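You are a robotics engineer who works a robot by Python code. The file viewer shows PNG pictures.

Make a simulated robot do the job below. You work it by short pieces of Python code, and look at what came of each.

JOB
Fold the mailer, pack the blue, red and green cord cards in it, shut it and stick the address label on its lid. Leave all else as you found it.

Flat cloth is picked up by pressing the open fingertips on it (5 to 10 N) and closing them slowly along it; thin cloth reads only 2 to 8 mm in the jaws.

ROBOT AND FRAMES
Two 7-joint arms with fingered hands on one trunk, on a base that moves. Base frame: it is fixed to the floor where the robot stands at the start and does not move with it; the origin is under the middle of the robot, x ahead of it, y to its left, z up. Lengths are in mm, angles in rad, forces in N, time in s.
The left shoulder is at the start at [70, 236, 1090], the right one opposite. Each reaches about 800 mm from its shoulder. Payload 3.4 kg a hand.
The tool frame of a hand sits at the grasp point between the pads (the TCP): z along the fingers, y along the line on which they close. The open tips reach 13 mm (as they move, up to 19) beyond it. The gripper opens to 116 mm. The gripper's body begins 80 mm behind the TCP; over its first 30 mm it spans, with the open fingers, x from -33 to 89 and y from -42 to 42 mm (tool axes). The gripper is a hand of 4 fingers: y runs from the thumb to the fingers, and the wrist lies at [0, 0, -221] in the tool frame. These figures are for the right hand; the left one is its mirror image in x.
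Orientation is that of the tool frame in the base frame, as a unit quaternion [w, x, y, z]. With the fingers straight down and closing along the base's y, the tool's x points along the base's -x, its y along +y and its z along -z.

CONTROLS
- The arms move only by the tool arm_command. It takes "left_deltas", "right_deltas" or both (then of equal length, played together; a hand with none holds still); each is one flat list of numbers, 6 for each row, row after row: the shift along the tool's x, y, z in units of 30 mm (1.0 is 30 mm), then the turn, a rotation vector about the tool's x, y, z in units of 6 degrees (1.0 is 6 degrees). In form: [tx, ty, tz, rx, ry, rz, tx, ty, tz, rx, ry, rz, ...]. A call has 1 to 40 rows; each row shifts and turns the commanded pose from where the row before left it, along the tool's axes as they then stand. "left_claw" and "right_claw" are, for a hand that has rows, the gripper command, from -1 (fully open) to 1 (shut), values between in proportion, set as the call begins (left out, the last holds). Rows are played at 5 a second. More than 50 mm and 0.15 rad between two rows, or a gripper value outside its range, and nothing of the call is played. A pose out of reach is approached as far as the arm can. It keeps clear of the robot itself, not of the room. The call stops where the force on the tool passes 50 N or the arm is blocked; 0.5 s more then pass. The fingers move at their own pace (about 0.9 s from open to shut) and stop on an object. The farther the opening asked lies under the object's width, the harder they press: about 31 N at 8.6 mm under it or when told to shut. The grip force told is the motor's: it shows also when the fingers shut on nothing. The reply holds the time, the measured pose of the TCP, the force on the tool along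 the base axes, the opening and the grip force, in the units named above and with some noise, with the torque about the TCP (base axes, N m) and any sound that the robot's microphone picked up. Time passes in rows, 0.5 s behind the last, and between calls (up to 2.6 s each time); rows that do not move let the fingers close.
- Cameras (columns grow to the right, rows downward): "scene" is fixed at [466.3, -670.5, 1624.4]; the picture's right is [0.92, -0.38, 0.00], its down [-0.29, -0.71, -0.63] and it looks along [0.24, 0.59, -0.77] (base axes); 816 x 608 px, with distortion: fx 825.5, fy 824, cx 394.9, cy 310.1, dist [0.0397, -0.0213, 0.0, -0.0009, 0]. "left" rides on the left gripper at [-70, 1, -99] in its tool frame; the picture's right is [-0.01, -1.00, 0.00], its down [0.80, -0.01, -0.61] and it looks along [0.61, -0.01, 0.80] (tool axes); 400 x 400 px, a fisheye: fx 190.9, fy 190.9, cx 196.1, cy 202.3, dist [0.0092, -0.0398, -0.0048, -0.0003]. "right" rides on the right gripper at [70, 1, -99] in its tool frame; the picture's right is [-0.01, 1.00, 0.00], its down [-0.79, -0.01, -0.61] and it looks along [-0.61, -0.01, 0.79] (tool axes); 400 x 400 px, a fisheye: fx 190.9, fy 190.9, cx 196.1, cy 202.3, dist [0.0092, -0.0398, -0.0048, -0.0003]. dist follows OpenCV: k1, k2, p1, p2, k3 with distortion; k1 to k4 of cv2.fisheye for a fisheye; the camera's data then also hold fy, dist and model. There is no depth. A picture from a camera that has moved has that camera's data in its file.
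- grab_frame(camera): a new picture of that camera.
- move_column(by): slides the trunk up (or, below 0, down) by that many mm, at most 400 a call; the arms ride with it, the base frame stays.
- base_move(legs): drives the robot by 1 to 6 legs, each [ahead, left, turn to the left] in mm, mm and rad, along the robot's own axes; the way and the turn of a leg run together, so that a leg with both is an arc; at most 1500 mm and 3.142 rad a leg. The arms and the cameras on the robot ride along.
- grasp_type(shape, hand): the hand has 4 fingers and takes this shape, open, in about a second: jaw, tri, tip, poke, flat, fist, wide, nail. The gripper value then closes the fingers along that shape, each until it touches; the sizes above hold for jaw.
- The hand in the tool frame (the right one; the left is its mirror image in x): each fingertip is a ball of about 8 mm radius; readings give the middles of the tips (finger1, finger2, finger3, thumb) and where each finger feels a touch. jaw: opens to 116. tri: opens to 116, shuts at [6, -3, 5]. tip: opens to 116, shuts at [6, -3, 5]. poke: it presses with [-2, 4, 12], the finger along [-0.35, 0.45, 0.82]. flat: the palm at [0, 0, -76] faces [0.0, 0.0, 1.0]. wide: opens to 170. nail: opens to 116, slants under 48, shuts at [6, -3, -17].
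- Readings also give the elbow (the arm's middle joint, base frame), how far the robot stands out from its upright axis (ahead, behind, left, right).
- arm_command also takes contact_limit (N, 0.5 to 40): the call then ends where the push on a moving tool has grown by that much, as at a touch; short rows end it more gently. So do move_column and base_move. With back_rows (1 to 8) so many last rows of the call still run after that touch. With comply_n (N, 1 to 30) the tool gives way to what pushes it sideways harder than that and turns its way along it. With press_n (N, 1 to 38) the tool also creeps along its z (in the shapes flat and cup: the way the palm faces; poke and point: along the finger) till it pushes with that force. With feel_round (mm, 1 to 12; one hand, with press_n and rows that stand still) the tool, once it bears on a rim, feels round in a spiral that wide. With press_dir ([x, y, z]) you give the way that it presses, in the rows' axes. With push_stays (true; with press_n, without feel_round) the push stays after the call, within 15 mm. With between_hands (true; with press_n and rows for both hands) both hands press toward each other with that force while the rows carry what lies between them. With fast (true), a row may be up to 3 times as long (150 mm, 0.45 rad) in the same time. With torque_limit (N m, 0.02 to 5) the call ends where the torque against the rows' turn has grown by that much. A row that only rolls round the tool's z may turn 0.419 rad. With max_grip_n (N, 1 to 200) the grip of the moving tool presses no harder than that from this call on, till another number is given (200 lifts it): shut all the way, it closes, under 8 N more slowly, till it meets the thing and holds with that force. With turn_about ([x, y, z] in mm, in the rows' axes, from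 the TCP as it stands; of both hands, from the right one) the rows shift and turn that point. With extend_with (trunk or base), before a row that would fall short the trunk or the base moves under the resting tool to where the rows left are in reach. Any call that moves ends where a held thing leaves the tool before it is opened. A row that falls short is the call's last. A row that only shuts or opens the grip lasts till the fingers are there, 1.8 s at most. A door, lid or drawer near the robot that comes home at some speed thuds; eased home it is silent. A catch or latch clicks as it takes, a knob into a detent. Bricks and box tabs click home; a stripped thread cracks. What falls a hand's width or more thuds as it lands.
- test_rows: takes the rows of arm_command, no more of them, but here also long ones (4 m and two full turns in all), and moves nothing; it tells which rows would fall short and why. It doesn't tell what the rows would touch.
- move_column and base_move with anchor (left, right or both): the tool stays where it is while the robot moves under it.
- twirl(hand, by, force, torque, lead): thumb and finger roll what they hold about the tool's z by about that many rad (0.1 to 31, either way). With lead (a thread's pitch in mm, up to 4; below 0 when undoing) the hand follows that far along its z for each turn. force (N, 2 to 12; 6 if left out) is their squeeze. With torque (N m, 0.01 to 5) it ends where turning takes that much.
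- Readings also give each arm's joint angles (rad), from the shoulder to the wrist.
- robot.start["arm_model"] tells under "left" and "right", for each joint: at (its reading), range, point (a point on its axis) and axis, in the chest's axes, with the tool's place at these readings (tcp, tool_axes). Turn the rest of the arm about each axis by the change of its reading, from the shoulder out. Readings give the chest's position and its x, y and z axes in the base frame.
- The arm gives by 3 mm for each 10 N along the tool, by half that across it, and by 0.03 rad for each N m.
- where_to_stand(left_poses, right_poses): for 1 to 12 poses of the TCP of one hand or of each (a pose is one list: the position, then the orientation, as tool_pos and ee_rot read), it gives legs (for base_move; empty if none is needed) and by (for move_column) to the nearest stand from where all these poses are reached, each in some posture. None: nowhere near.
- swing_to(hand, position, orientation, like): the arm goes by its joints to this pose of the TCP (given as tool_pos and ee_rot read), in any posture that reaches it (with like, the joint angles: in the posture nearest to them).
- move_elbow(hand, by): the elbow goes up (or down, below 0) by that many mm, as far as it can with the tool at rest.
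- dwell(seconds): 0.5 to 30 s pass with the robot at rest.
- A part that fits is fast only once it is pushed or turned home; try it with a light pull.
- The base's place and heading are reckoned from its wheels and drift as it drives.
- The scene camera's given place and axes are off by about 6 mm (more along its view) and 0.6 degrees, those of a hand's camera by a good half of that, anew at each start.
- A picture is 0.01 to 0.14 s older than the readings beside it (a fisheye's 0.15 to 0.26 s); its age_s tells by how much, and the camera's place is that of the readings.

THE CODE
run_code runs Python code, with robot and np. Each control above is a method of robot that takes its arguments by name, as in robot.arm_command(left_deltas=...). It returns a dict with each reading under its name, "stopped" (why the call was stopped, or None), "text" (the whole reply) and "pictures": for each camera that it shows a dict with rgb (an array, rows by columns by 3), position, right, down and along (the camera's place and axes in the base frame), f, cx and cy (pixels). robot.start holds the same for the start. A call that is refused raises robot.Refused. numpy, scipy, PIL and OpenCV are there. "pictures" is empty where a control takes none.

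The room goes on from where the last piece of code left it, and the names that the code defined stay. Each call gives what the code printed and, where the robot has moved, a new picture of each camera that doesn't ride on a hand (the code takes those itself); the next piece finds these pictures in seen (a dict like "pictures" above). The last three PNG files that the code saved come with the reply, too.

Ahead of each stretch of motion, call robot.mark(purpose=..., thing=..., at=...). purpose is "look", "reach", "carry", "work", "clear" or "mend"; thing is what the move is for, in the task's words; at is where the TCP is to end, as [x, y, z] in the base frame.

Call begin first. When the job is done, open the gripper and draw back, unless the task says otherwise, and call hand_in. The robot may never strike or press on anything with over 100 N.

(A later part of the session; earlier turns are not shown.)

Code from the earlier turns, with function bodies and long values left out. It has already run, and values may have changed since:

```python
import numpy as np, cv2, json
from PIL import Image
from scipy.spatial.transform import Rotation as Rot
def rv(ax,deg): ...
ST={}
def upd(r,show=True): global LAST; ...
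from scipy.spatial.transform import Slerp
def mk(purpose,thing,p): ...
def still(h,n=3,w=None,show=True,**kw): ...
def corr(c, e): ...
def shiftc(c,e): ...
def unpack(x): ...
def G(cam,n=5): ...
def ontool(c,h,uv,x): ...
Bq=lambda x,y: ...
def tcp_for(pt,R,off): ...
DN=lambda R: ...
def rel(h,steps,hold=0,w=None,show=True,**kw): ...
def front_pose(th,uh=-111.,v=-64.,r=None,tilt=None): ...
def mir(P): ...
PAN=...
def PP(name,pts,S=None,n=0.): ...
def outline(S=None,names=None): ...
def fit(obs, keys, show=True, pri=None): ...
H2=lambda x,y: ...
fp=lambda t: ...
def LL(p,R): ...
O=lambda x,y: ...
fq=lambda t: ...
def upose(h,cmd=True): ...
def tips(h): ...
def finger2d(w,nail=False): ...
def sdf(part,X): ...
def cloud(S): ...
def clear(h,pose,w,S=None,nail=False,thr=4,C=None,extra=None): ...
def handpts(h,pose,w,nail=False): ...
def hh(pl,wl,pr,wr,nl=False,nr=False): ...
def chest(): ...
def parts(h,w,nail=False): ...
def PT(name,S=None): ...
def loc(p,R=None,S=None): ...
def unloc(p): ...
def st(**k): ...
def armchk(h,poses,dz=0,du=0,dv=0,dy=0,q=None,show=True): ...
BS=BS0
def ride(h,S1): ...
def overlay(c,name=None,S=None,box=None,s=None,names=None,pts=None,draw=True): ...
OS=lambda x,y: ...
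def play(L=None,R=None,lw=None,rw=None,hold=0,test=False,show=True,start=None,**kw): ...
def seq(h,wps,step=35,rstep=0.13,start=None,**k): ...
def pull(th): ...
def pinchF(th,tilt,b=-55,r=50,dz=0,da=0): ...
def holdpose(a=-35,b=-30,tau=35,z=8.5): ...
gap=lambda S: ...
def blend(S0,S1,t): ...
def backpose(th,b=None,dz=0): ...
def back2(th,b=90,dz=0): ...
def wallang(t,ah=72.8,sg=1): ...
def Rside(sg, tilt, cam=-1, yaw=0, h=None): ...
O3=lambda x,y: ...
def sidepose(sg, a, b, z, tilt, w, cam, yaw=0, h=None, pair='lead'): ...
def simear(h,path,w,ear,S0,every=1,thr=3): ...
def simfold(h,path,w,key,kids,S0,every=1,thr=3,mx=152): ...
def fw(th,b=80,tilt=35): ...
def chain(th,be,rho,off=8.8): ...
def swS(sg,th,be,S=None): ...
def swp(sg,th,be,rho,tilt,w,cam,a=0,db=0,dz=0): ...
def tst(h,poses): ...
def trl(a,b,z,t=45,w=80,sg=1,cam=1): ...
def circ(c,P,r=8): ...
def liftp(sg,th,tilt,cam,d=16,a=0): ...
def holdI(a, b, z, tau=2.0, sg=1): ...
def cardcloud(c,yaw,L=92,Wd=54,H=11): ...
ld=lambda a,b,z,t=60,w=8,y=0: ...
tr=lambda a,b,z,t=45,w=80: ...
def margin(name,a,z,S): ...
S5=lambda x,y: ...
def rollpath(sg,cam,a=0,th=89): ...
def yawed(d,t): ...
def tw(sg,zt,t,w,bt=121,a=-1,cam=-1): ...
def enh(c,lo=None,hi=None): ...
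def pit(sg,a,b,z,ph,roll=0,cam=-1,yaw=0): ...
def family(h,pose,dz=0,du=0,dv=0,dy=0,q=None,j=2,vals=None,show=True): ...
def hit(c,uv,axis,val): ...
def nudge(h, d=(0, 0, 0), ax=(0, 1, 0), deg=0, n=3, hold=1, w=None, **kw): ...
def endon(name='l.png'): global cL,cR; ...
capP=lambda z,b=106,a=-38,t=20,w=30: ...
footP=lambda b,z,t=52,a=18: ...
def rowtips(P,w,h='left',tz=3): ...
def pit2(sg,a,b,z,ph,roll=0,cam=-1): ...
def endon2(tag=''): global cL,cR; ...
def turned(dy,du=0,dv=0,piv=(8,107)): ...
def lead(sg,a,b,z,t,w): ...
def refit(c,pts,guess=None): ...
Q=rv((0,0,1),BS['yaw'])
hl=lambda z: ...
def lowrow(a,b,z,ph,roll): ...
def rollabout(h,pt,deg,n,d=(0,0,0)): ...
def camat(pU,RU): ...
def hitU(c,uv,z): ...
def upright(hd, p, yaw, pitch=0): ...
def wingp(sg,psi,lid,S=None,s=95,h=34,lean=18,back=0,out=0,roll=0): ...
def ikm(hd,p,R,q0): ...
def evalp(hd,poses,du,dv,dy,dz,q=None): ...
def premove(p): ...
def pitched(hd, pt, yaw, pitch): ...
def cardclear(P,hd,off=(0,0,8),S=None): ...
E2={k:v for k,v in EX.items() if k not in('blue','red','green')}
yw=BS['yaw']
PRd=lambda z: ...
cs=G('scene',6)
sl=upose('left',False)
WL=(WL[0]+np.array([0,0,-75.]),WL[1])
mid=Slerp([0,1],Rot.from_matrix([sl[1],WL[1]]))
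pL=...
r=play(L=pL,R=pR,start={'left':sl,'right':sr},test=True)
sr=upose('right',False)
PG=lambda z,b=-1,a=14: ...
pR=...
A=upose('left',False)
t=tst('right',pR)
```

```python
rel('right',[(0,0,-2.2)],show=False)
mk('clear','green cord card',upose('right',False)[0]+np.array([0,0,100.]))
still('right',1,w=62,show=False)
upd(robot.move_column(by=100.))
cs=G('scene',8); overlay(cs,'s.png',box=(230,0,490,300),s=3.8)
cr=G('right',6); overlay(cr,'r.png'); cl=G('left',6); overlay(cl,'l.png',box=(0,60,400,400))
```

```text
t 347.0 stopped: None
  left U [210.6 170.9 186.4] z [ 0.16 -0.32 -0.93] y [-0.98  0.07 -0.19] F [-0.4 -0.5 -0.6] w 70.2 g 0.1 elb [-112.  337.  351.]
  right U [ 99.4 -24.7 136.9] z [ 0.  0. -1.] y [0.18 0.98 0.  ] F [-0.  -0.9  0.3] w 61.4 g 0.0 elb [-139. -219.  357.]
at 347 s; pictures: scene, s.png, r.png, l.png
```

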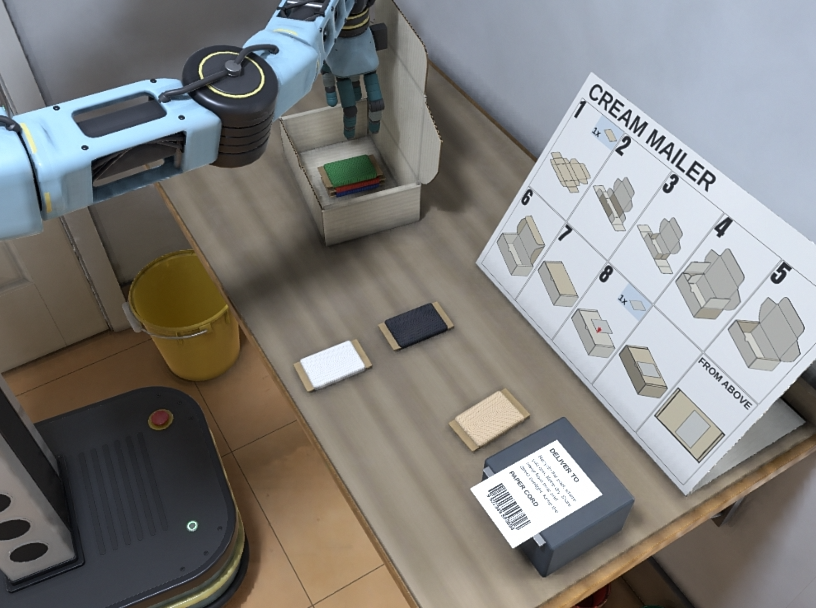

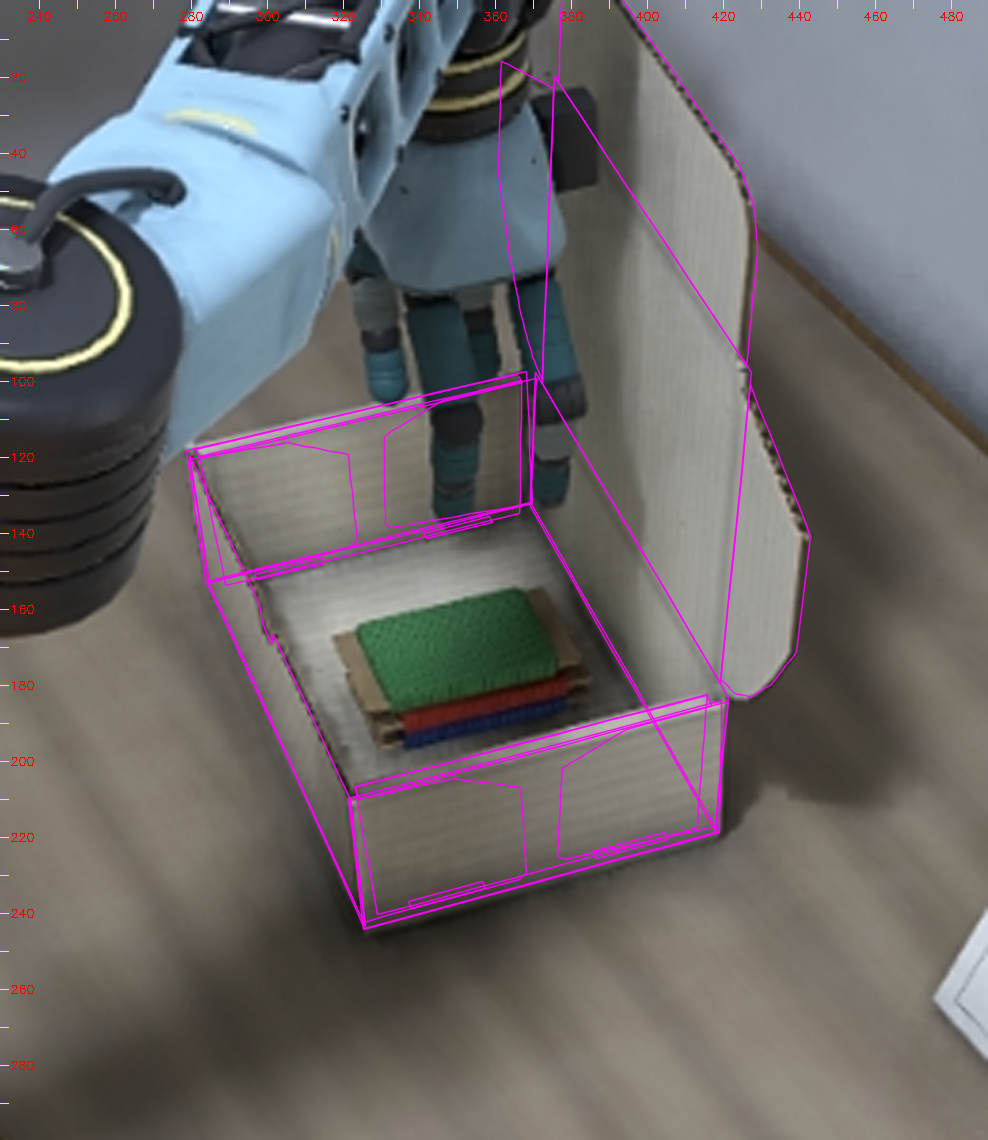

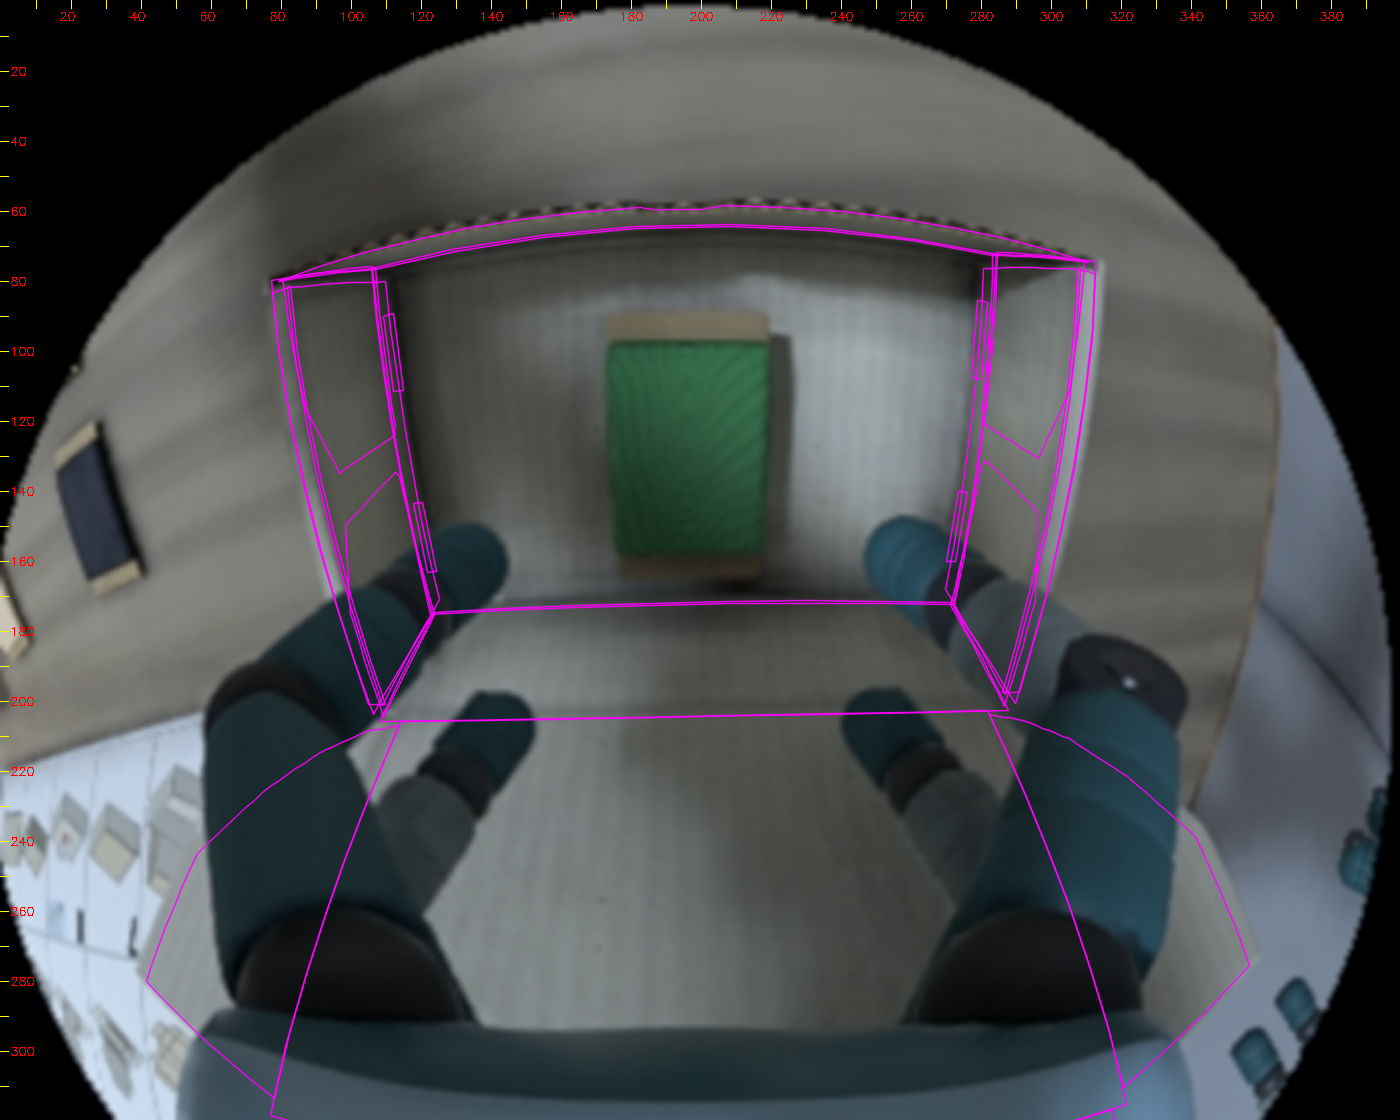

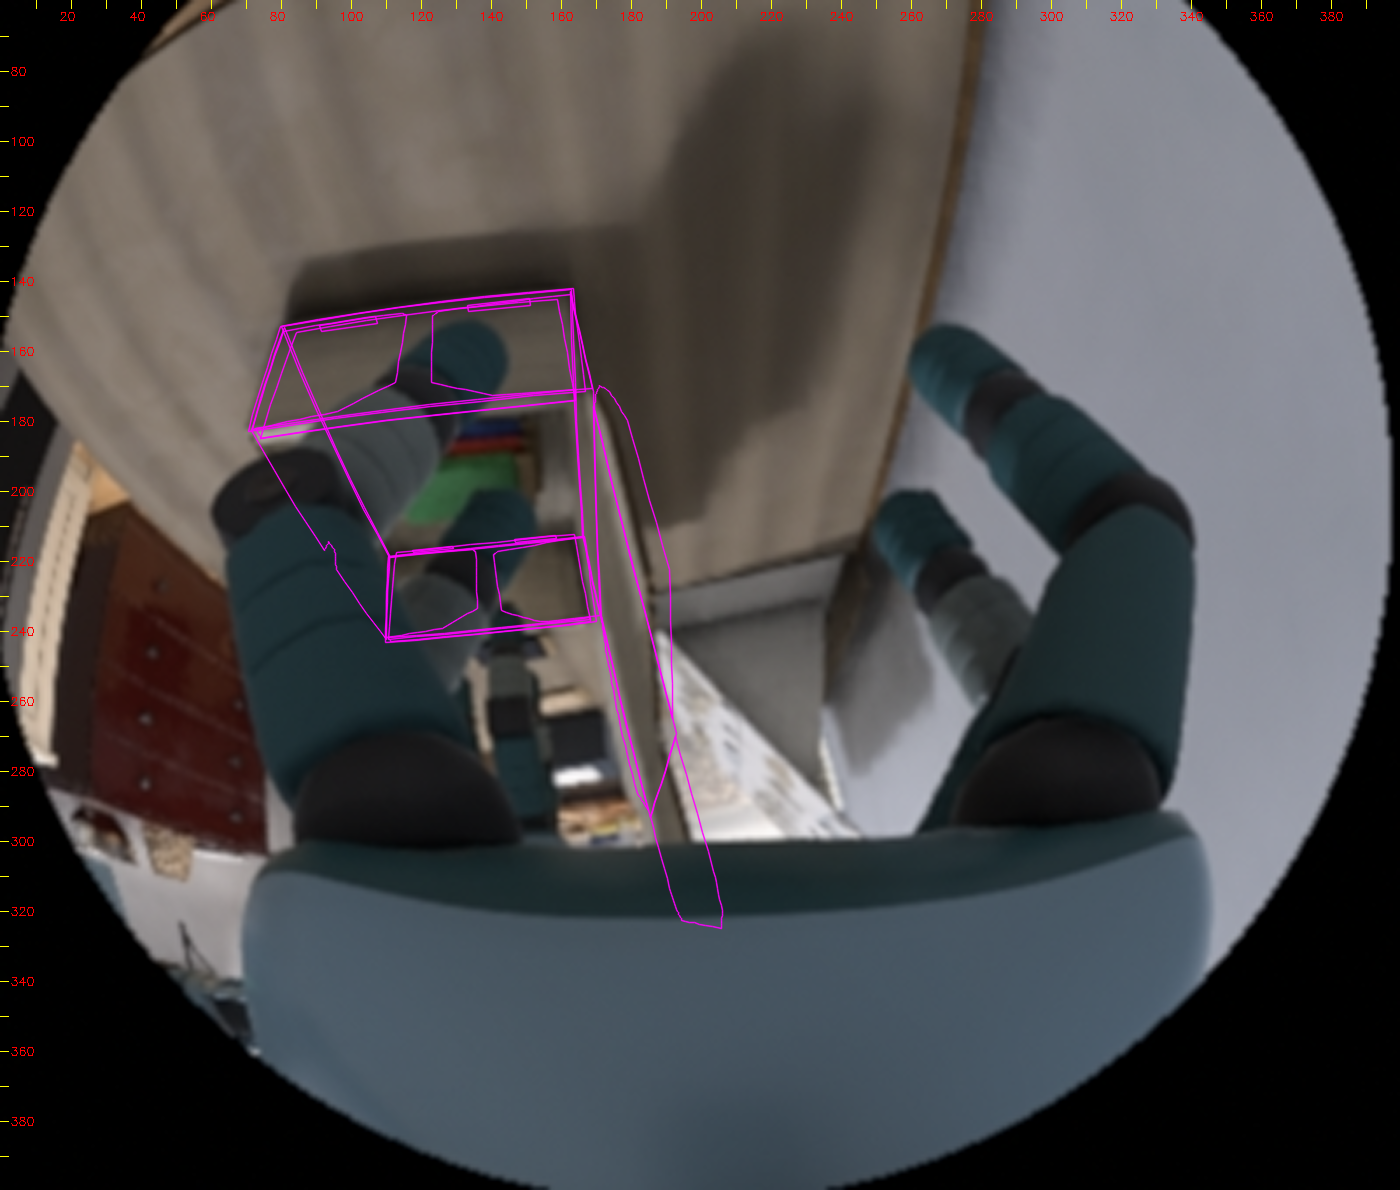

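```python
import inspect
print(PAN)
c=G('scene',4)
from PIL import Image
Image.fromarray(c['rgb']).resize((1632,1216),Image.LANCZOS).save('/tmp/sc.png')
cl=G('left',3); cr=G('right',3)
Image.fromarray(np.hstack([cl['rgb'],cr['rgb']])).resize((1600,800),Image.LANCZOS).save('/tmp/hands.png')
```

```text
{'base': (None, None, None, [(-72.8, -110), (-72.8, 110), (72.8, 110), (72.8, -110)]), 'F': ('base', (-72.8, 0), (0, 1), [(-72.8, -108.5), (-139.7, -108.5), (-139.7, -10), (-131, -5), (-131, 5), (-139.7, 10), (-139.7, 108.5), (-72.8, 108.5)]), 'B': ('base', (72.8, 0), (0, -1), [(72.8, -108.5), (141, -108.5), (141, 108.5), (72.8, 108.5)]), 'eFL': ('F', (0, 108.5), (1, 0), [(-74.5, 109), (-74.5, 172), (-77, 175), (-122, 175), (-135, 150), (-138.5, 109)]), 'eFR': ('F', (0, -108.5), (-1, 0), [(-74.5, -109), (-74.5, -172), (-77, -175), (-122, -175), (-135, -150), (-138.5, -109)]), 'eBL': ('B', (0, 108.5), (1, 0), [(74.5, 109), (74.5, 172), (77, 175), (122, 175), (135, 150), (138.5, 109)]), 'eBR': ('B', (0, -108.5), (-1, 0), [(74.5, -109), (74.5, -172), (77, -175), (122, -175), (135, -150), (138.5, -109)]), 'lid': ('B', (141, 0), (0, -1), [(141, -100), (279, -100), (279, 100), (141, 100)]), 'wL': ('lid', (0, 99.5), (1, 0), [(143, 100), (146, 112), (156, 127), (175, 143), (203, 159.5), (253, 159.5), (274, 100)]), 'wR': ('lid', (0, -99.5), (-1, 0), [(143, -100), (146, -112), (156, -127), (175, -143), (203, -159.5), (253, -159.5), (274, -100)]), 'T': ('lid', (279, 0), (0, -1), [(279, -95.5), (324, -95.5), (337, -89), (343.5, -75), (343.5, 75), (337, 89), (324, 95.5), (279, 95.5)]), 'oL': ('base', (0, 110.5), (1, 0), [(-73.5, 110.5), (-73.5, 179), (73.5, 179), (73.5, 110.5)]), 'sL': ('oL', (0, 179), (1, 0), [(-69.5, 179), (-69.5, 185.5), (69.5, 185.5), (69.5, 179)]), 'iL': ('sL', (0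, 185.5), (1, 0), [(-69.5, 185.5), (-66, 253.5), (66, 253.5), (69.5, 185.5)]), 'oR': ('base', (0, -110.5), (-1, 0), [(-73.5, -110.5), (-73.5, -179), (73.5, -179), (73.5, -110.5)]), 'sR': ('oR', (0, -179), (-1, 0), [(-69.5, -179), (-69.5, -185.5), (69.5, -185.5), (69.5, -179)]), 'iR': ('sR', (0, -185.5), (-1, 0), [(-69.5, -185.5), (-66, -253.5), (66, -253.5), (69.5, -185.5)])}
at 347 s; pictures: sc.png, hands.png
```

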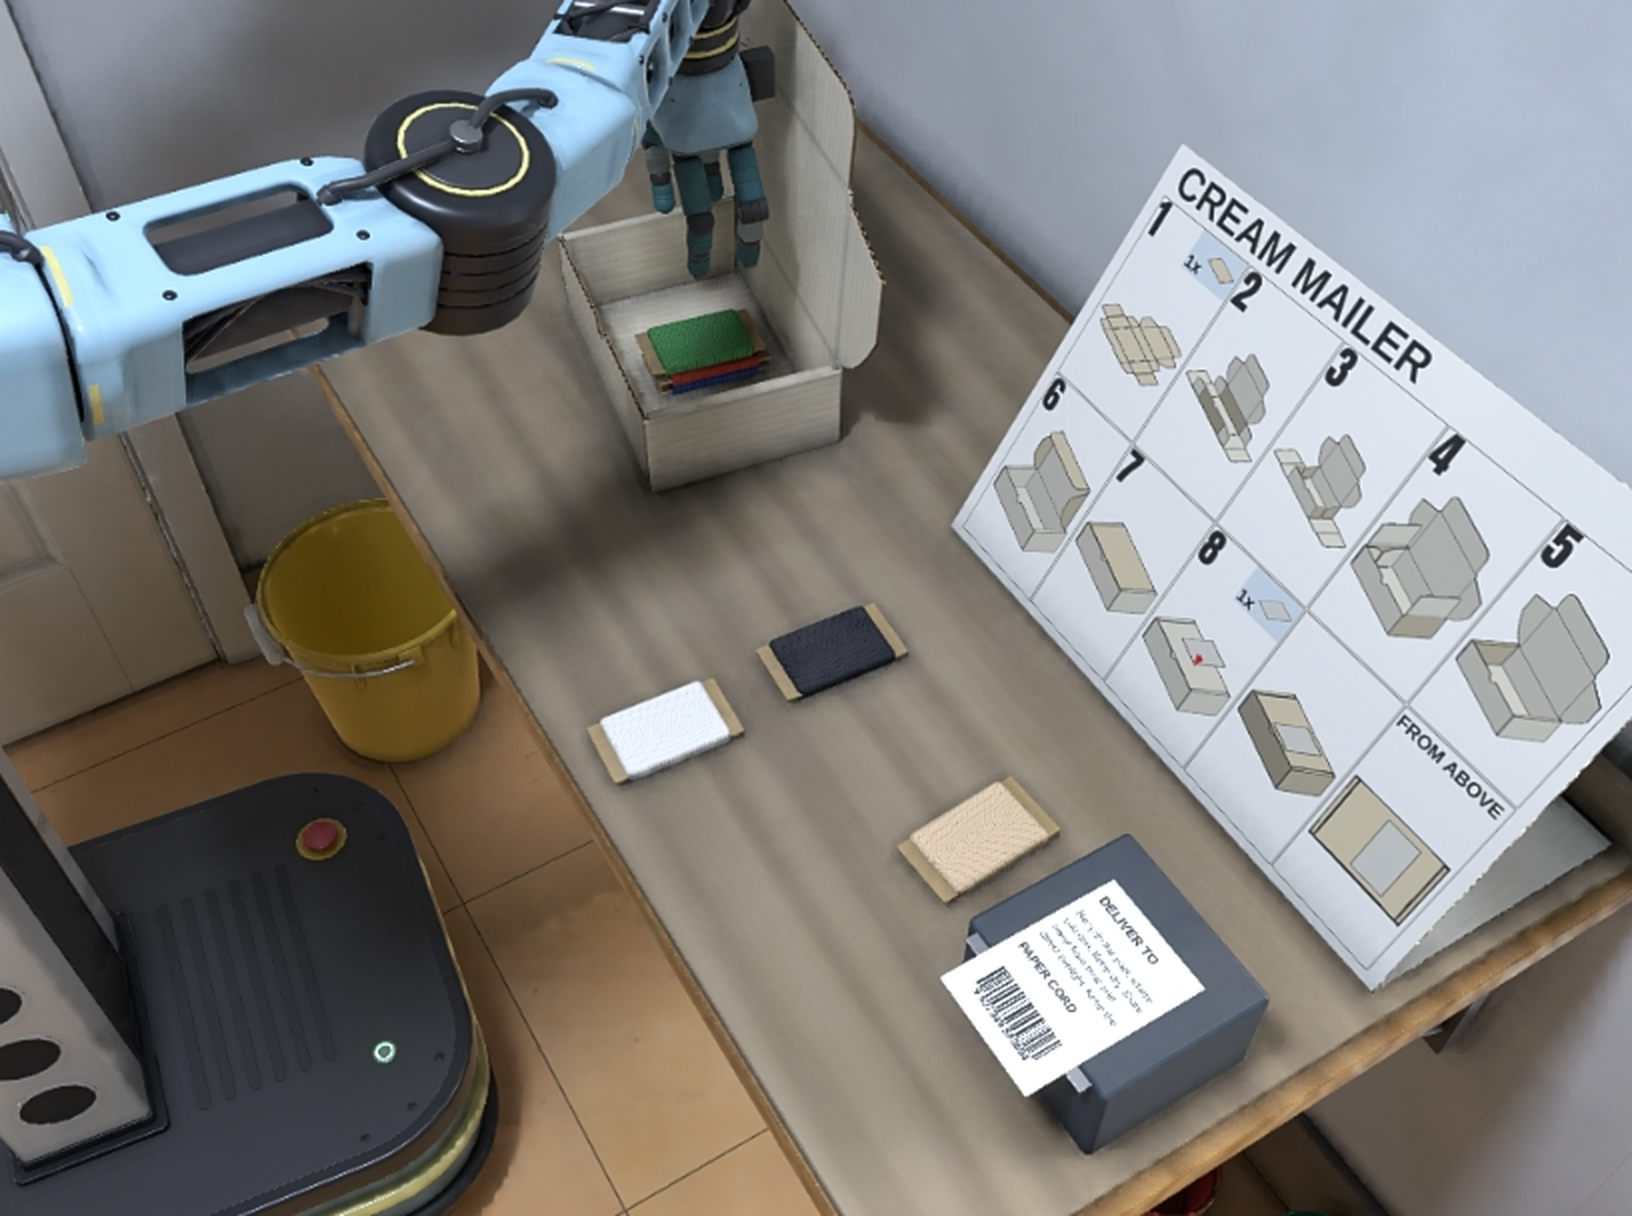

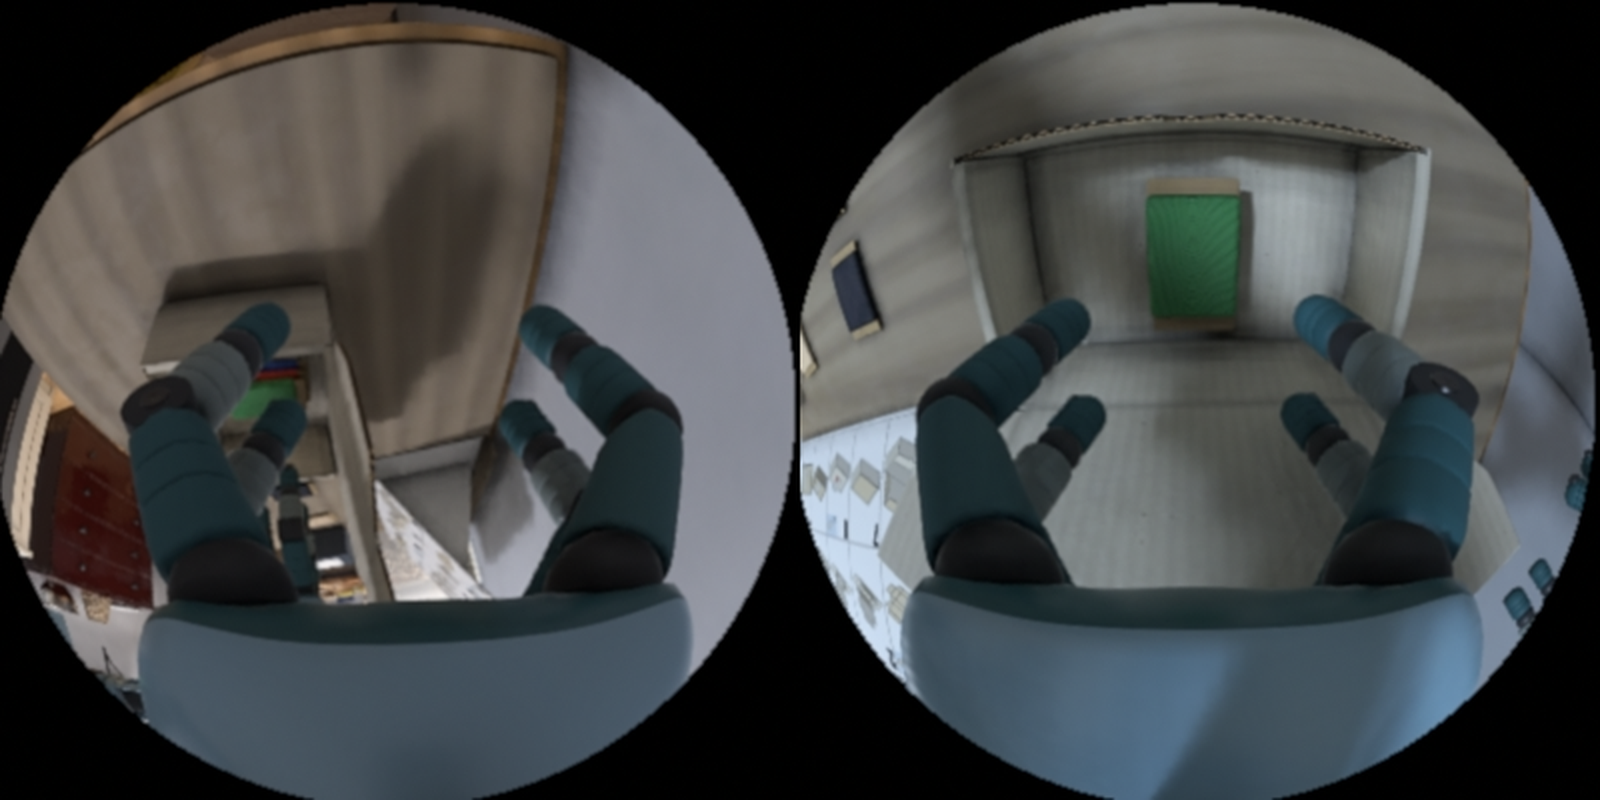

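```python
BS['B']=86.8
overlay(c,'/tmp/o1.png',BS,box=(230,0,490,300),s=4)
overlay(enh(cl),'/tmp/o2.png',BS,box=(40,100,300,330),s=4)
print(upose('left'),upose('right'))
print(ST['left_joint angles'],ST['right_joint angles'])
for hd,sg in(('left',1),('right',-1)):
    ps=[('pre',wingp(sg,0,0,h=108,roll=-16)),('g',wingp(sg,0,0,roll=-15)),('45',wingp(sg,45,0,roll=2)),('92',wingp(sg,92,0,roll=18)),('l25',wingp(sg,92,25,roll=20)),('l48',wingp(sg,92,48,roll=20)),('rel',wingp(sg,92,48,roll=20,back=45)),('out',wingp(sg,92,48,roll=20,back=45,out=65))]
    print(hd,evalp(hd,ps,0,0,0,0))
    for n,p in ps: print('   ',n,unloc(p[0]).round(),(rv((0,0,1),-BS['yaw'])@p[1][:,2]).round(2),(rv((0,0,1),-BS['yaw'])@p[1][:,1]).round(2))
```

```text
(array([210.59571759, 170.89133034, 186.4       ]), array([[-0.13108278, -0.97891084,  0.15668719],
       [-0.94300385,  0.07435524, -0.32436868],
       [ 0.3058775 , -0.19027577, -0.93286338]])) (array([ 99.40428115, -24.70096107, 136.9       ]), array([[-0.98432267,  0.17632563,  0.00426155],
       [ 0.17633274,  0.98432969,  0.00135283],
       [-0.00395624,  0.00208307, -0.99999   ]]))
[1.311, 0.684, -1.084, 1.066, -1.672, 1.457, 0.319] [1.391, -0.138, -1.36, 0.787, 1.274, -1.604, -0.609]
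left pre:0.61(j6) v348 | g:0.62(j6) v320 | 45:0.52(j6) v319 | 92:0.62(j6) v337 | l25:0.52(j4) v411 | l48:0.06(j5) v362 | rel:0.23(j4) v237 | out:0.28(j4) v274
    pre [ 82. 207. 163.] [ 0.22 -0.3  -0.93] [-0.97 -0.09 -0.21]
    g [ 82. 134. 163.] [ 0.21 -0.3  -0.93] [-0.98 -0.08 -0.19]
    45 [ 58. 124. 164.] [ 0.14 -0.24 -0.96] [-0.71 -0.7   0.07]
    92 [ 48.  98. 165.] [ 0.25 -0.3  -0.92] [-0.05 -0.95  0.3 ]
    l25 [ 10.  98. 144.] [ 0.61 -0.33 -0.72] [-0.19 -0.94  0.27]
    l48 [-14.  98. 112.] [ 0.84 -0.33 -0.42] [-0.28 -0.94  0.18]
    rel [-52. 113. 131.] [ 0.84 -0.33 -0.42] [-0.28 -0.94  0.18]
    out [-54. 178. 129.] [ 0.84 -0.33 -0.42] [-0.28 -0.94  0.18]
right pre:0.61(j7) | g:0.69(j6) | 45:0.57(j6) | 92:0.64(j6) | l25:0.53(j4) | l48:0.44(j4) | rel:0.26(j4) | out:0.18(j4)
    pre [  82. -208.  163.] [ 0.22  0.3  -0.93] [-0.97  0.09 -0.21]
    g [  82. -134.  163.] [ 0.21  0.3  -0.93] [-0.98  0.08 -0.19]
    45 [  58. -124.  164.] [ 0.14  0.24 -0.96] [-0.71  0.7   0.07]
    92 [ 48. -98. 165.] [ 0.25  0.3  -0.92] [-0.05  0.95  0.3 ]
    l25 [ 10. -98. 144.] [ 0.61  0.33 -0.72] [-0.19  0.94  0.27]
    l48 [-14. -98. 112.] [ 0.84  0.33 -0.42] [-0.28  0.94  0.18]
    rel [ -52. -113.  131.] [ 0.84  0.33 -0.42] [-0.28  0.94  0.18]
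    out [ -54. -178.  129.] [ 0.84  0.33 -0.42] [-0.28  0.94  0.18]
at 347 s; pictures: o1.png, o2.png
```

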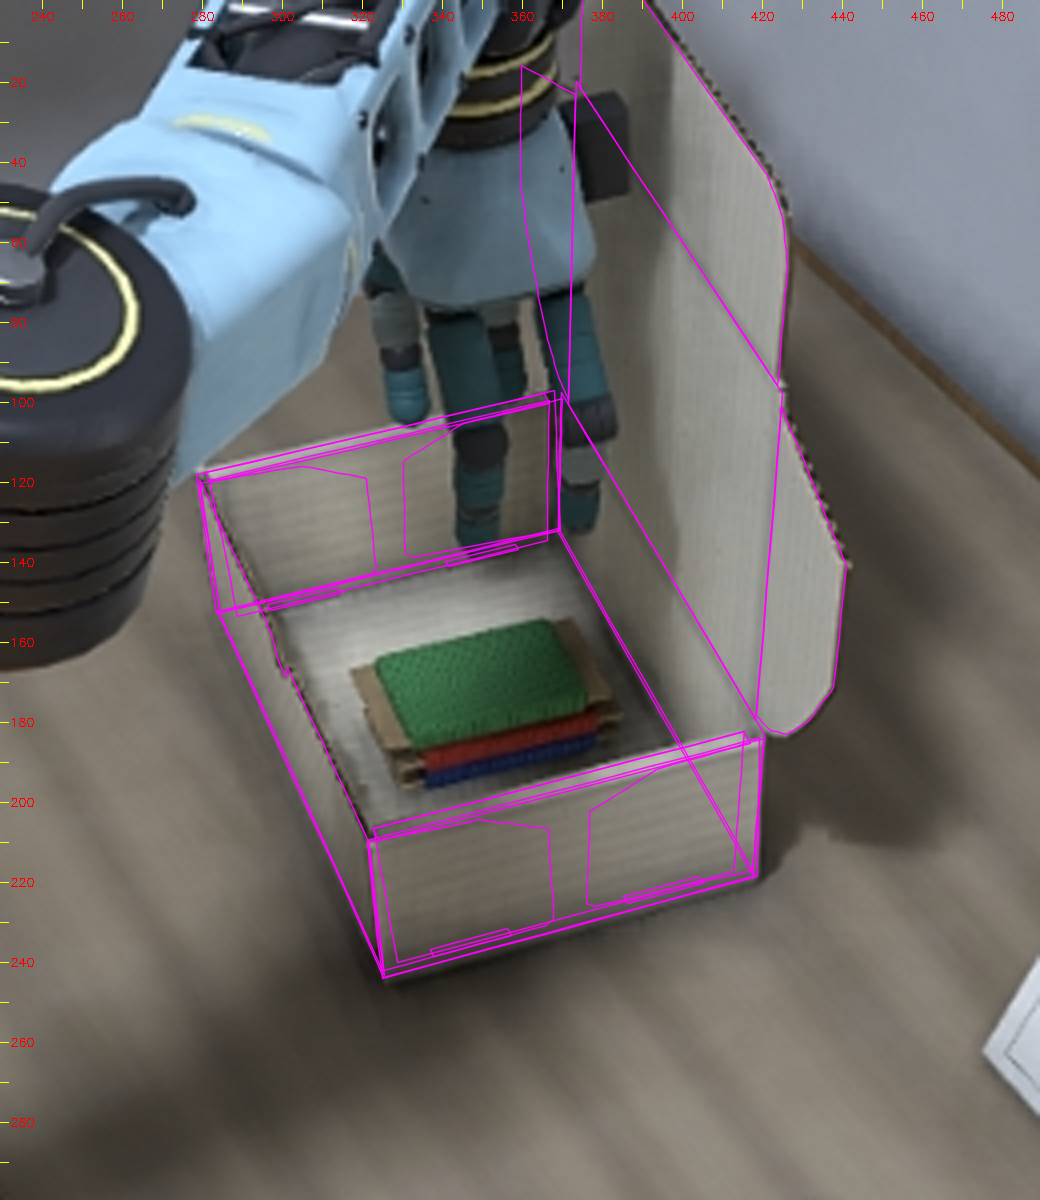

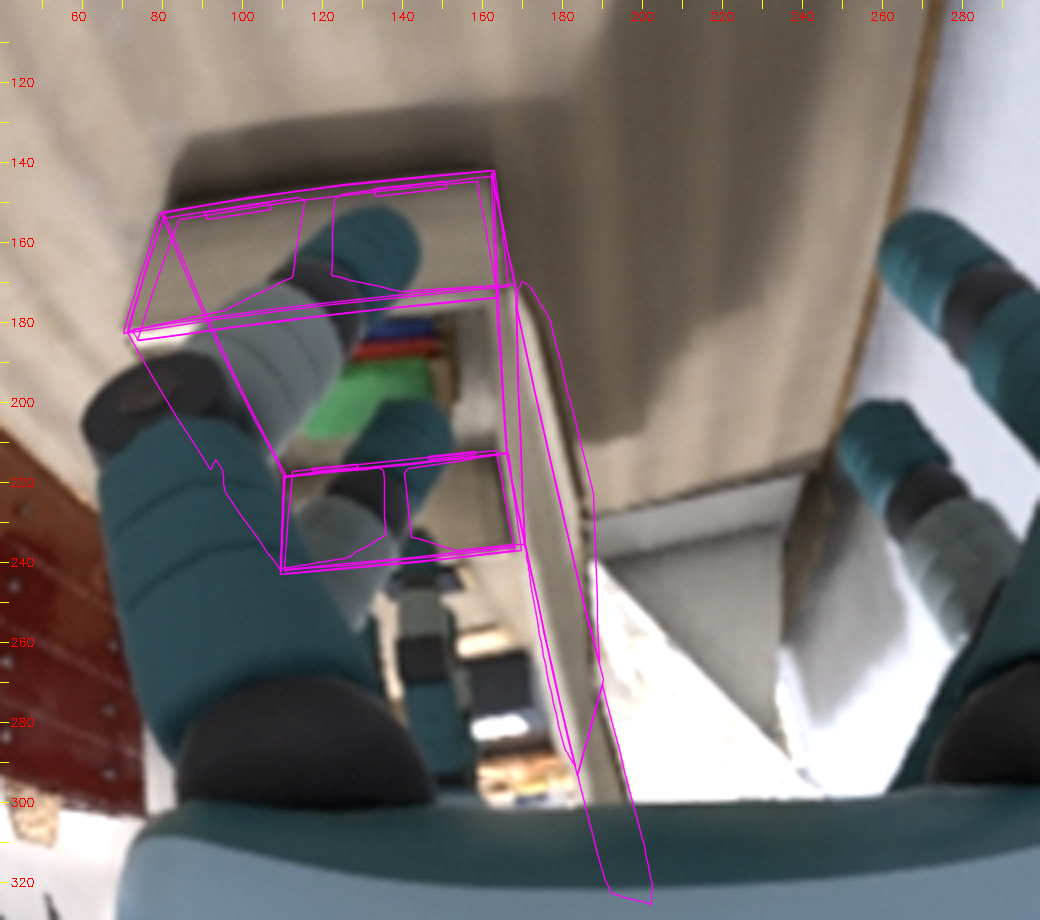

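```python
def Rl(R): return rv((0,0,1),-BS['yaw'])@R
def rollf(psi): return np.interp(psi,[0,92],[-15,18])
for hd,sg in(('left',1),('right',-1)):
    print(hd)
    for psi,lid,ro in[(0,0,-15),(30,0,-4),(60,0,7),(92,0,18),(92,15,20),(92,30,20),(92,42,20),(92,50,20)]:
        S=st(wL=psi,wR=psi,lid=lid); p=wingp(sg,psi,lid,roll=ro)
        cl_=[x for x in clear(hd,p,2.3,S,thr=10,extra=E2) if not(x[1] in('wL','wR') and x[2].endswith('d'))]
        print(' ',psi,lid,cl_[:5])
# approach of right
g=wingp(-1,0,0,roll=-15)
p0=upose('right')
sl=Slerp([0,1],Rot.from_matrix([p0[1],g[1]]))
wR=[(loc((8,-70,175))[0],sl(0.45).as_matrix()),(loc((28,-142,218))[0],sl(0.85).as_matrix()),wingp(-1,0,0,s=152,h=48,roll=-15),wingp(-1,0,0,s=118,h=38,roll=-15),g]
PR=seq('right',wR,step=32,rstep=0.14,rnd=0.5)
for p in PR: print(unloc(p[0]).round(),[x for x in clear('right',p,50,thr=22,extra=E2)][:3])
print(tst('right',PR))
```

```text
left
  0 0 [(6.3, 'lid', 'f2d'), (6.3, 'wL', 'f3m'), (6.3, 'wL', 'thm'), (9.0, 'lid', 'f3d')]
  30 0 [(7.6, 'lid', 'f2d'), (8.0, 'lid', 'f3d'), (8.9, 'wL', 'thm'), (9.0, 'wL', 'f3m')]
  60 0 [(7.1, 'lid', 'f3d'), (8.2, 'wL', 'f1m'), (8.2, 'wL', 'f2m'), (8.8, 'lid', 'f2d')]
  92 0 [(5.4, 'wL', 'f1m'), (5.4, 'wL', 'f2m'), (6.1, 'lid', 'f2d'), (6.2, 'lid', 'f3d')]
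  92 15 [(4.8, 'wL', 'f1m'), (4.8, 'wL', 'f2m'), (6.1, 'lid', 'f3d'), (6.2, 'lid', 'f2d')]
  92 30 [(4.8, 'wL', 'f1m'), (4.8, 'wL', 'f2m'), (6.1, 'lid', 'f3d'), (6.2, 'lid', 'f2d')]
  92 42 [(4.8, 'wL', 'f1m'), (4.8, 'wL', 'f2m'), (6.1, 'lid', 'f3d'), (6.2, 'lid', 'f2d')]
  92 50 [(4.8, 'wL', 'f1m'), (4.8, 'wL', 'f2m'), (6.1, 'lid', 'f3d'), (6.2, 'lid', 'f2d')]
right
  0 0 [(6.3, 'lid', 'f2d'), (6.3, 'wR', 'f3m'), (6.3, 'wR', 'thm'), (9.0, 'lid', 'f3d')]
  30 0 [(7.6, 'lid', 'f2d'), (8.0, 'lid', 'f3d'), (8.9, 'wR', 'f3m'), (8.9, 'wR', 'thm')]
  60 0 [(7.1, 'lid', 'f3d'), (8.2, 'wR', 'f1m'), (8.2, 'wR', 'f2m'), (8.8, 'lid', 'f2d')]
  92 0 [(5.4, 'wR', 'f1m'), (5.4, 'wR', 'f2m'), (6.1, 'lid', 'f2d'), (6.2, 'lid', 'f3d')]
  92 15 [(4.8, 'wR', 'f1m'), (4.8, 'wR', 'f2m'), (6.1, 'lid', 'f3d'), (6.2, 'lid', 'f2d')]
  92 30 [(4.8, 'wR', 'f1m'), (4.8, 'wR', 'f2m'), (6.1, 'lid', 'f3d'), (6.2, 'lid', 'f2d')]
  92 42 [(4.8, 'wR', 'f1m'), (4.8, 'wR', 'f2m'), (6.1, 'lid', 'f3d'), (6.2, 'lid', 'f2d')]
  92 50 [(4.8, 'wR', 'f1m'), (4.8, 'wR', 'f2m'), (6.1, 'lid', 'f3d'), (6.2, 'lid', 'f2d')]
[ 10.  -8. 140.] []
[ 10. -20. 148.] []
[  9. -33. 155.] []
[  9. -46. 162.] []
[  8. -59. 169.] []
[  9. -72. 176.] []
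[ 13. -87. 185.] [(21.4, 'lid', 'f3m'), (21.5, 'wR', 'f3m')]
[  17. -102.  194.] [(19.3, 'wR', 'f3d'), (20.3, 'lid', 'f3d'), (20.4, 'lid', 'f3m')]
[  21. -117.  203.] [(17.7, 'wR', 'f3d'), (20.8, 'lid', 'f3d')]
[  25. -133.  212.] []
[  40. -143.  218.] []
[  69. -146.  219.] []
[  84. -143.  206.] []
[  83. -136.  178.] [(21.7, 'wR', 'f1d'), (21.7, 'wR', 'f2d')]
[  82. -134.  163.] [(19.9, 'T', 'bbox'), (21.7, 'wR', 'f1d'), (21.7, 'wR', 'f2d')]
every row is in reach
at 347 s; pictures: scene
```

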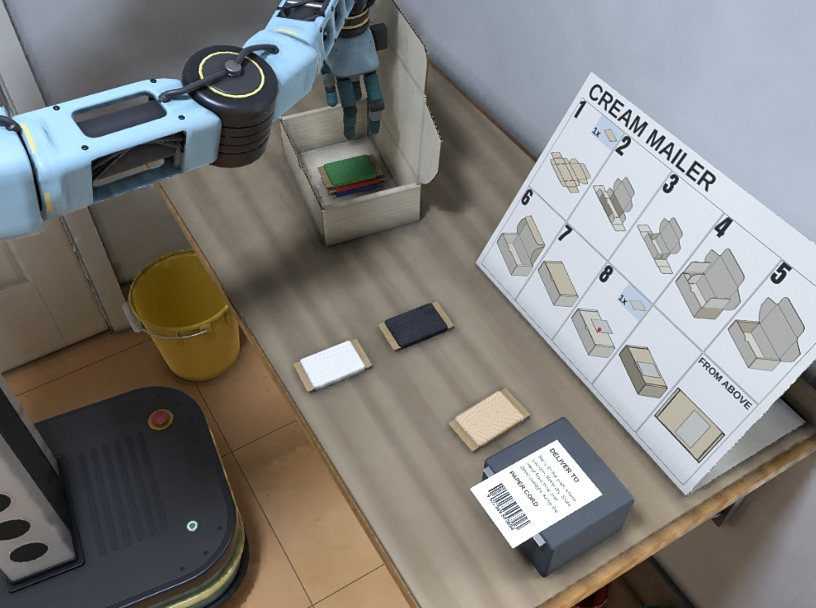

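```python
HW=35.5
def wp(sg,psi,lid,S=None,**k):
    k.setdefault('h',HW); k.setdefault('roll',float(np.interp(psi,[0,92],[-15,18]))+2*min(lid/15,1)); return wingp(sg,psi,lid,S,**k)
for hd,sg in(('left',1),('right',-1)):
    ps=([wingp(-1,0,0,s=152,h=48,roll=-15)] if sg<0 else [])+[wp(sg,0,0)]+[wp(sg,x,0) for x in(30,60,92)]+[wp(sg,92,l) for l in(12,24,36,44,50)]+[wp(sg,92,50,back=45),wp(sg,92,50,back=45,out=65)]
    print(hd,tst(hd,ps))
    armchk(hd,ps)
```

```text
left every row is in reach
  e 0.0 [ 1.27  0.59 -1.13  1.17 -1.73  1.39  0.48] elb [-105.  320.  336.] wr [159. 170. 369.]
  e 0.0 [ 1.27  0.59 -1.14  1.24 -1.78  1.47  1.05] elb [-104.  320.  337.] wr [147. 152. 376.]
  e 0.0 [ 1.24  0.61 -1.11  1.31 -1.78  1.48  1.6 ] elb [-108.  325.  331.] wr [135. 146. 376.]
  e 0.0 [ 1.15  0.66 -1.05  1.47 -1.84  1.39  2.2 ] elb [-119.  339.  316.] wr [107. 142. 369.]
  e 0.0 [ 1.01  0.84 -1.03  1.78 -1.98  1.16  2.29] elb [-154.  382.  302.] wr [ 49. 158. 342.]
  e 0.0 [ 0.85  0.97 -1.03  1.99 -2.24  0.94  2.4 ] elb [-188.  411.  293.] wr [ -3. 168. 305.]
  e 0.0 [ 0.63  1.04 -1.    2.1  -2.63  0.74  2.57] elb [-220.  426.  278.] wr [-48. 176. 259.]
  e 0.0 [ 0.21  0.91 -0.65  2.12 -2.86  0.67  2.44] elb [-269.  413.  224.] wr [-71. 180. 223.]
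  e 0.0 [-0.09  0.63 -0.36  2.1  -2.86  0.59  2.05] elb [-328.  367.  169.] wr [-86. 183. 194.]
  e 0.0 [-0.26  0.71 -0.24  2.27 -2.85  0.59  2.08] elb [-360.  391.  186.] wr [-121.  204.  212.]
  e 0.0 [-0.4   0.95 -0.07  2.22 -2.66  0.4   2.1 ] elb [-362.  440.  238.] wr [-112.  268.  210.]
right every row is in reach
  e 0.0 [ 1.4   0.49 -1.2   1.27  1.4  -1.43 -2.31] elb [-169. -386.  365.] wr [  91. -239.  426.]
  e 0.0 [ 1.3   0.47 -1.24  1.27  1.35 -1.32 -2.3 ] elb [-171. -381.  341.] wr [  90. -226.  369.]
  e 0.0 [ 1.31  0.44 -1.24  1.29  1.31 -1.42 -1.75] elb [-166. -373.  342.] wr [  86. -205.  376.]
  e 0.0 [ 1.28  0.44 -1.2   1.35  1.29 -1.44 -1.22] elb [-168. -373.  335.] wr [  76. -195.  376.]
  e 0.0 [ 1.2   0.46 -1.15  1.48  1.17 -1.37 -0.61] elb [-176. -378.  317.] wr [  52. -182.  369.]
  e 0.0 [ 1.1   0.59 -1.18  1.78  0.94 -1.24 -0.47] elb [-204. -408.  299.] wr [  -8. -178.  342.]
  e 0.0 [ 0.98  0.67 -1.23  1.97  0.61 -1.15 -0.33] elb [-228. -424.  279.] wr [ -61. -170.  306.]
  e 0.0 [ 0.85  0.71 -1.29  2.07  0.2  -1.08 -0.2 ] elb [-253. -430.  256.] wr [-106. -162.  259.]
  e 0.0 [ 0.75  0.72 -1.33  2.08 -0.09 -1.04 -0.1 ] elb [-269. -429.  240.] wr [-129. -158.  223.]
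  e 0.0 [ 0.68  0.71 -1.36  2.06 -0.31 -1.01 -0.02] elb [-280. -427.  228.] wr [-144. -156.  194.]
  e 0.0 [ 0.64  0.81 -1.37  2.24 -0.34 -1.09 -0.02] elb [-299. -445.  236.] wr [-185. -164.  212.]
  e 0.0 [ 0.61  1.07 -1.34  2.32 -0.37 -0.93  0.08] elb [-340. -489.  276.] wr [-197. -228.  210.]
at 347 s; pictures: scene
```

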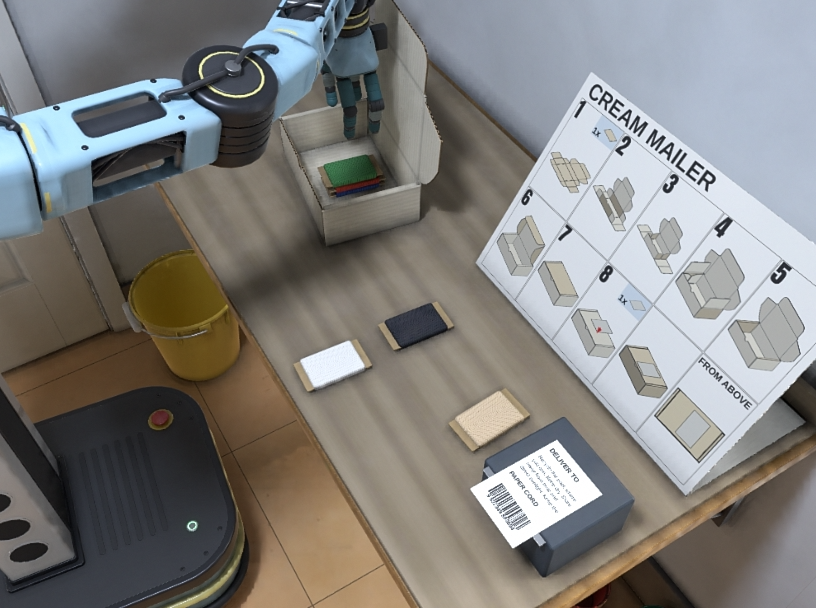

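```python
g=wp(-1,0,0); gl=wp(1,0,0)
p0=upose('right'); sl=Slerp([0,1],Rot.from_matrix([p0[1],g[1]]))
wR=[(loc((6,-70,176))[0],sl(0.45).as_matrix()),(loc((26,-142,220))[0],sl(0.85).as_matrix()),wingp(-1,0,0,s=154,h=48,roll=-15),wingp(-1,0,0,s=120,h=39,roll=-15),g]
PR=seq('right',wR,step=30,rstep=0.14,rnd=0.5)
PLm=seq('left',[gl],step=14)
PL=[upose('left')]*(len(PR)-len(PLm))+PLm
print(len(PR),len(PLm),[clear('left',p,46,thr=12,extra=E2)[:1] for p in PLm])
mk('reach','mailer lid wings',g[0])
play(L=PL,R=PR,lw=46,rw=46)
c=G('scene',3); cl=G('left',3); cr=G('right',3)
overlay(c,'/tmp/o1.png',BS,box=(230,0,490,300),s=3.5)
a=overlay(enh(cl),None,BS,box=(60,60,340,330),s=3); b=overlay(enh(cr),None,BS,box=(60,60,340,330),s=3)
Image.fromarray(np.hstack([a,b])).save('/tmp/o2.png')
```

```text
15 7 [[], [], [], [], [], [], []]
t 351.2 stopped: None
  left U [192.8  97.4 165.4] z [ 0.15 -0.33 -0.93] y [-0.98  0.09 -0.19] F [ 1.  -0.5 -0.3] w 45.1 g 0.1 elb [-106.  319.  341.]
  right U [ 147.4 -169.6  166.2] z [ 0.25  0.26 -0.93] y [-0.95  0.24 -0.19] F [-0.3  0.   0.1] w 45.6 g 0.0 elb [-173. -384.  346.]
  | left joints allow a turn about the tool's z of: [3.491, -2.443]
  | right joints allow a turn about the tool's z of: [5.411, -0.698]
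at 351 s; pictures: scene, o1.png, o2.png
```

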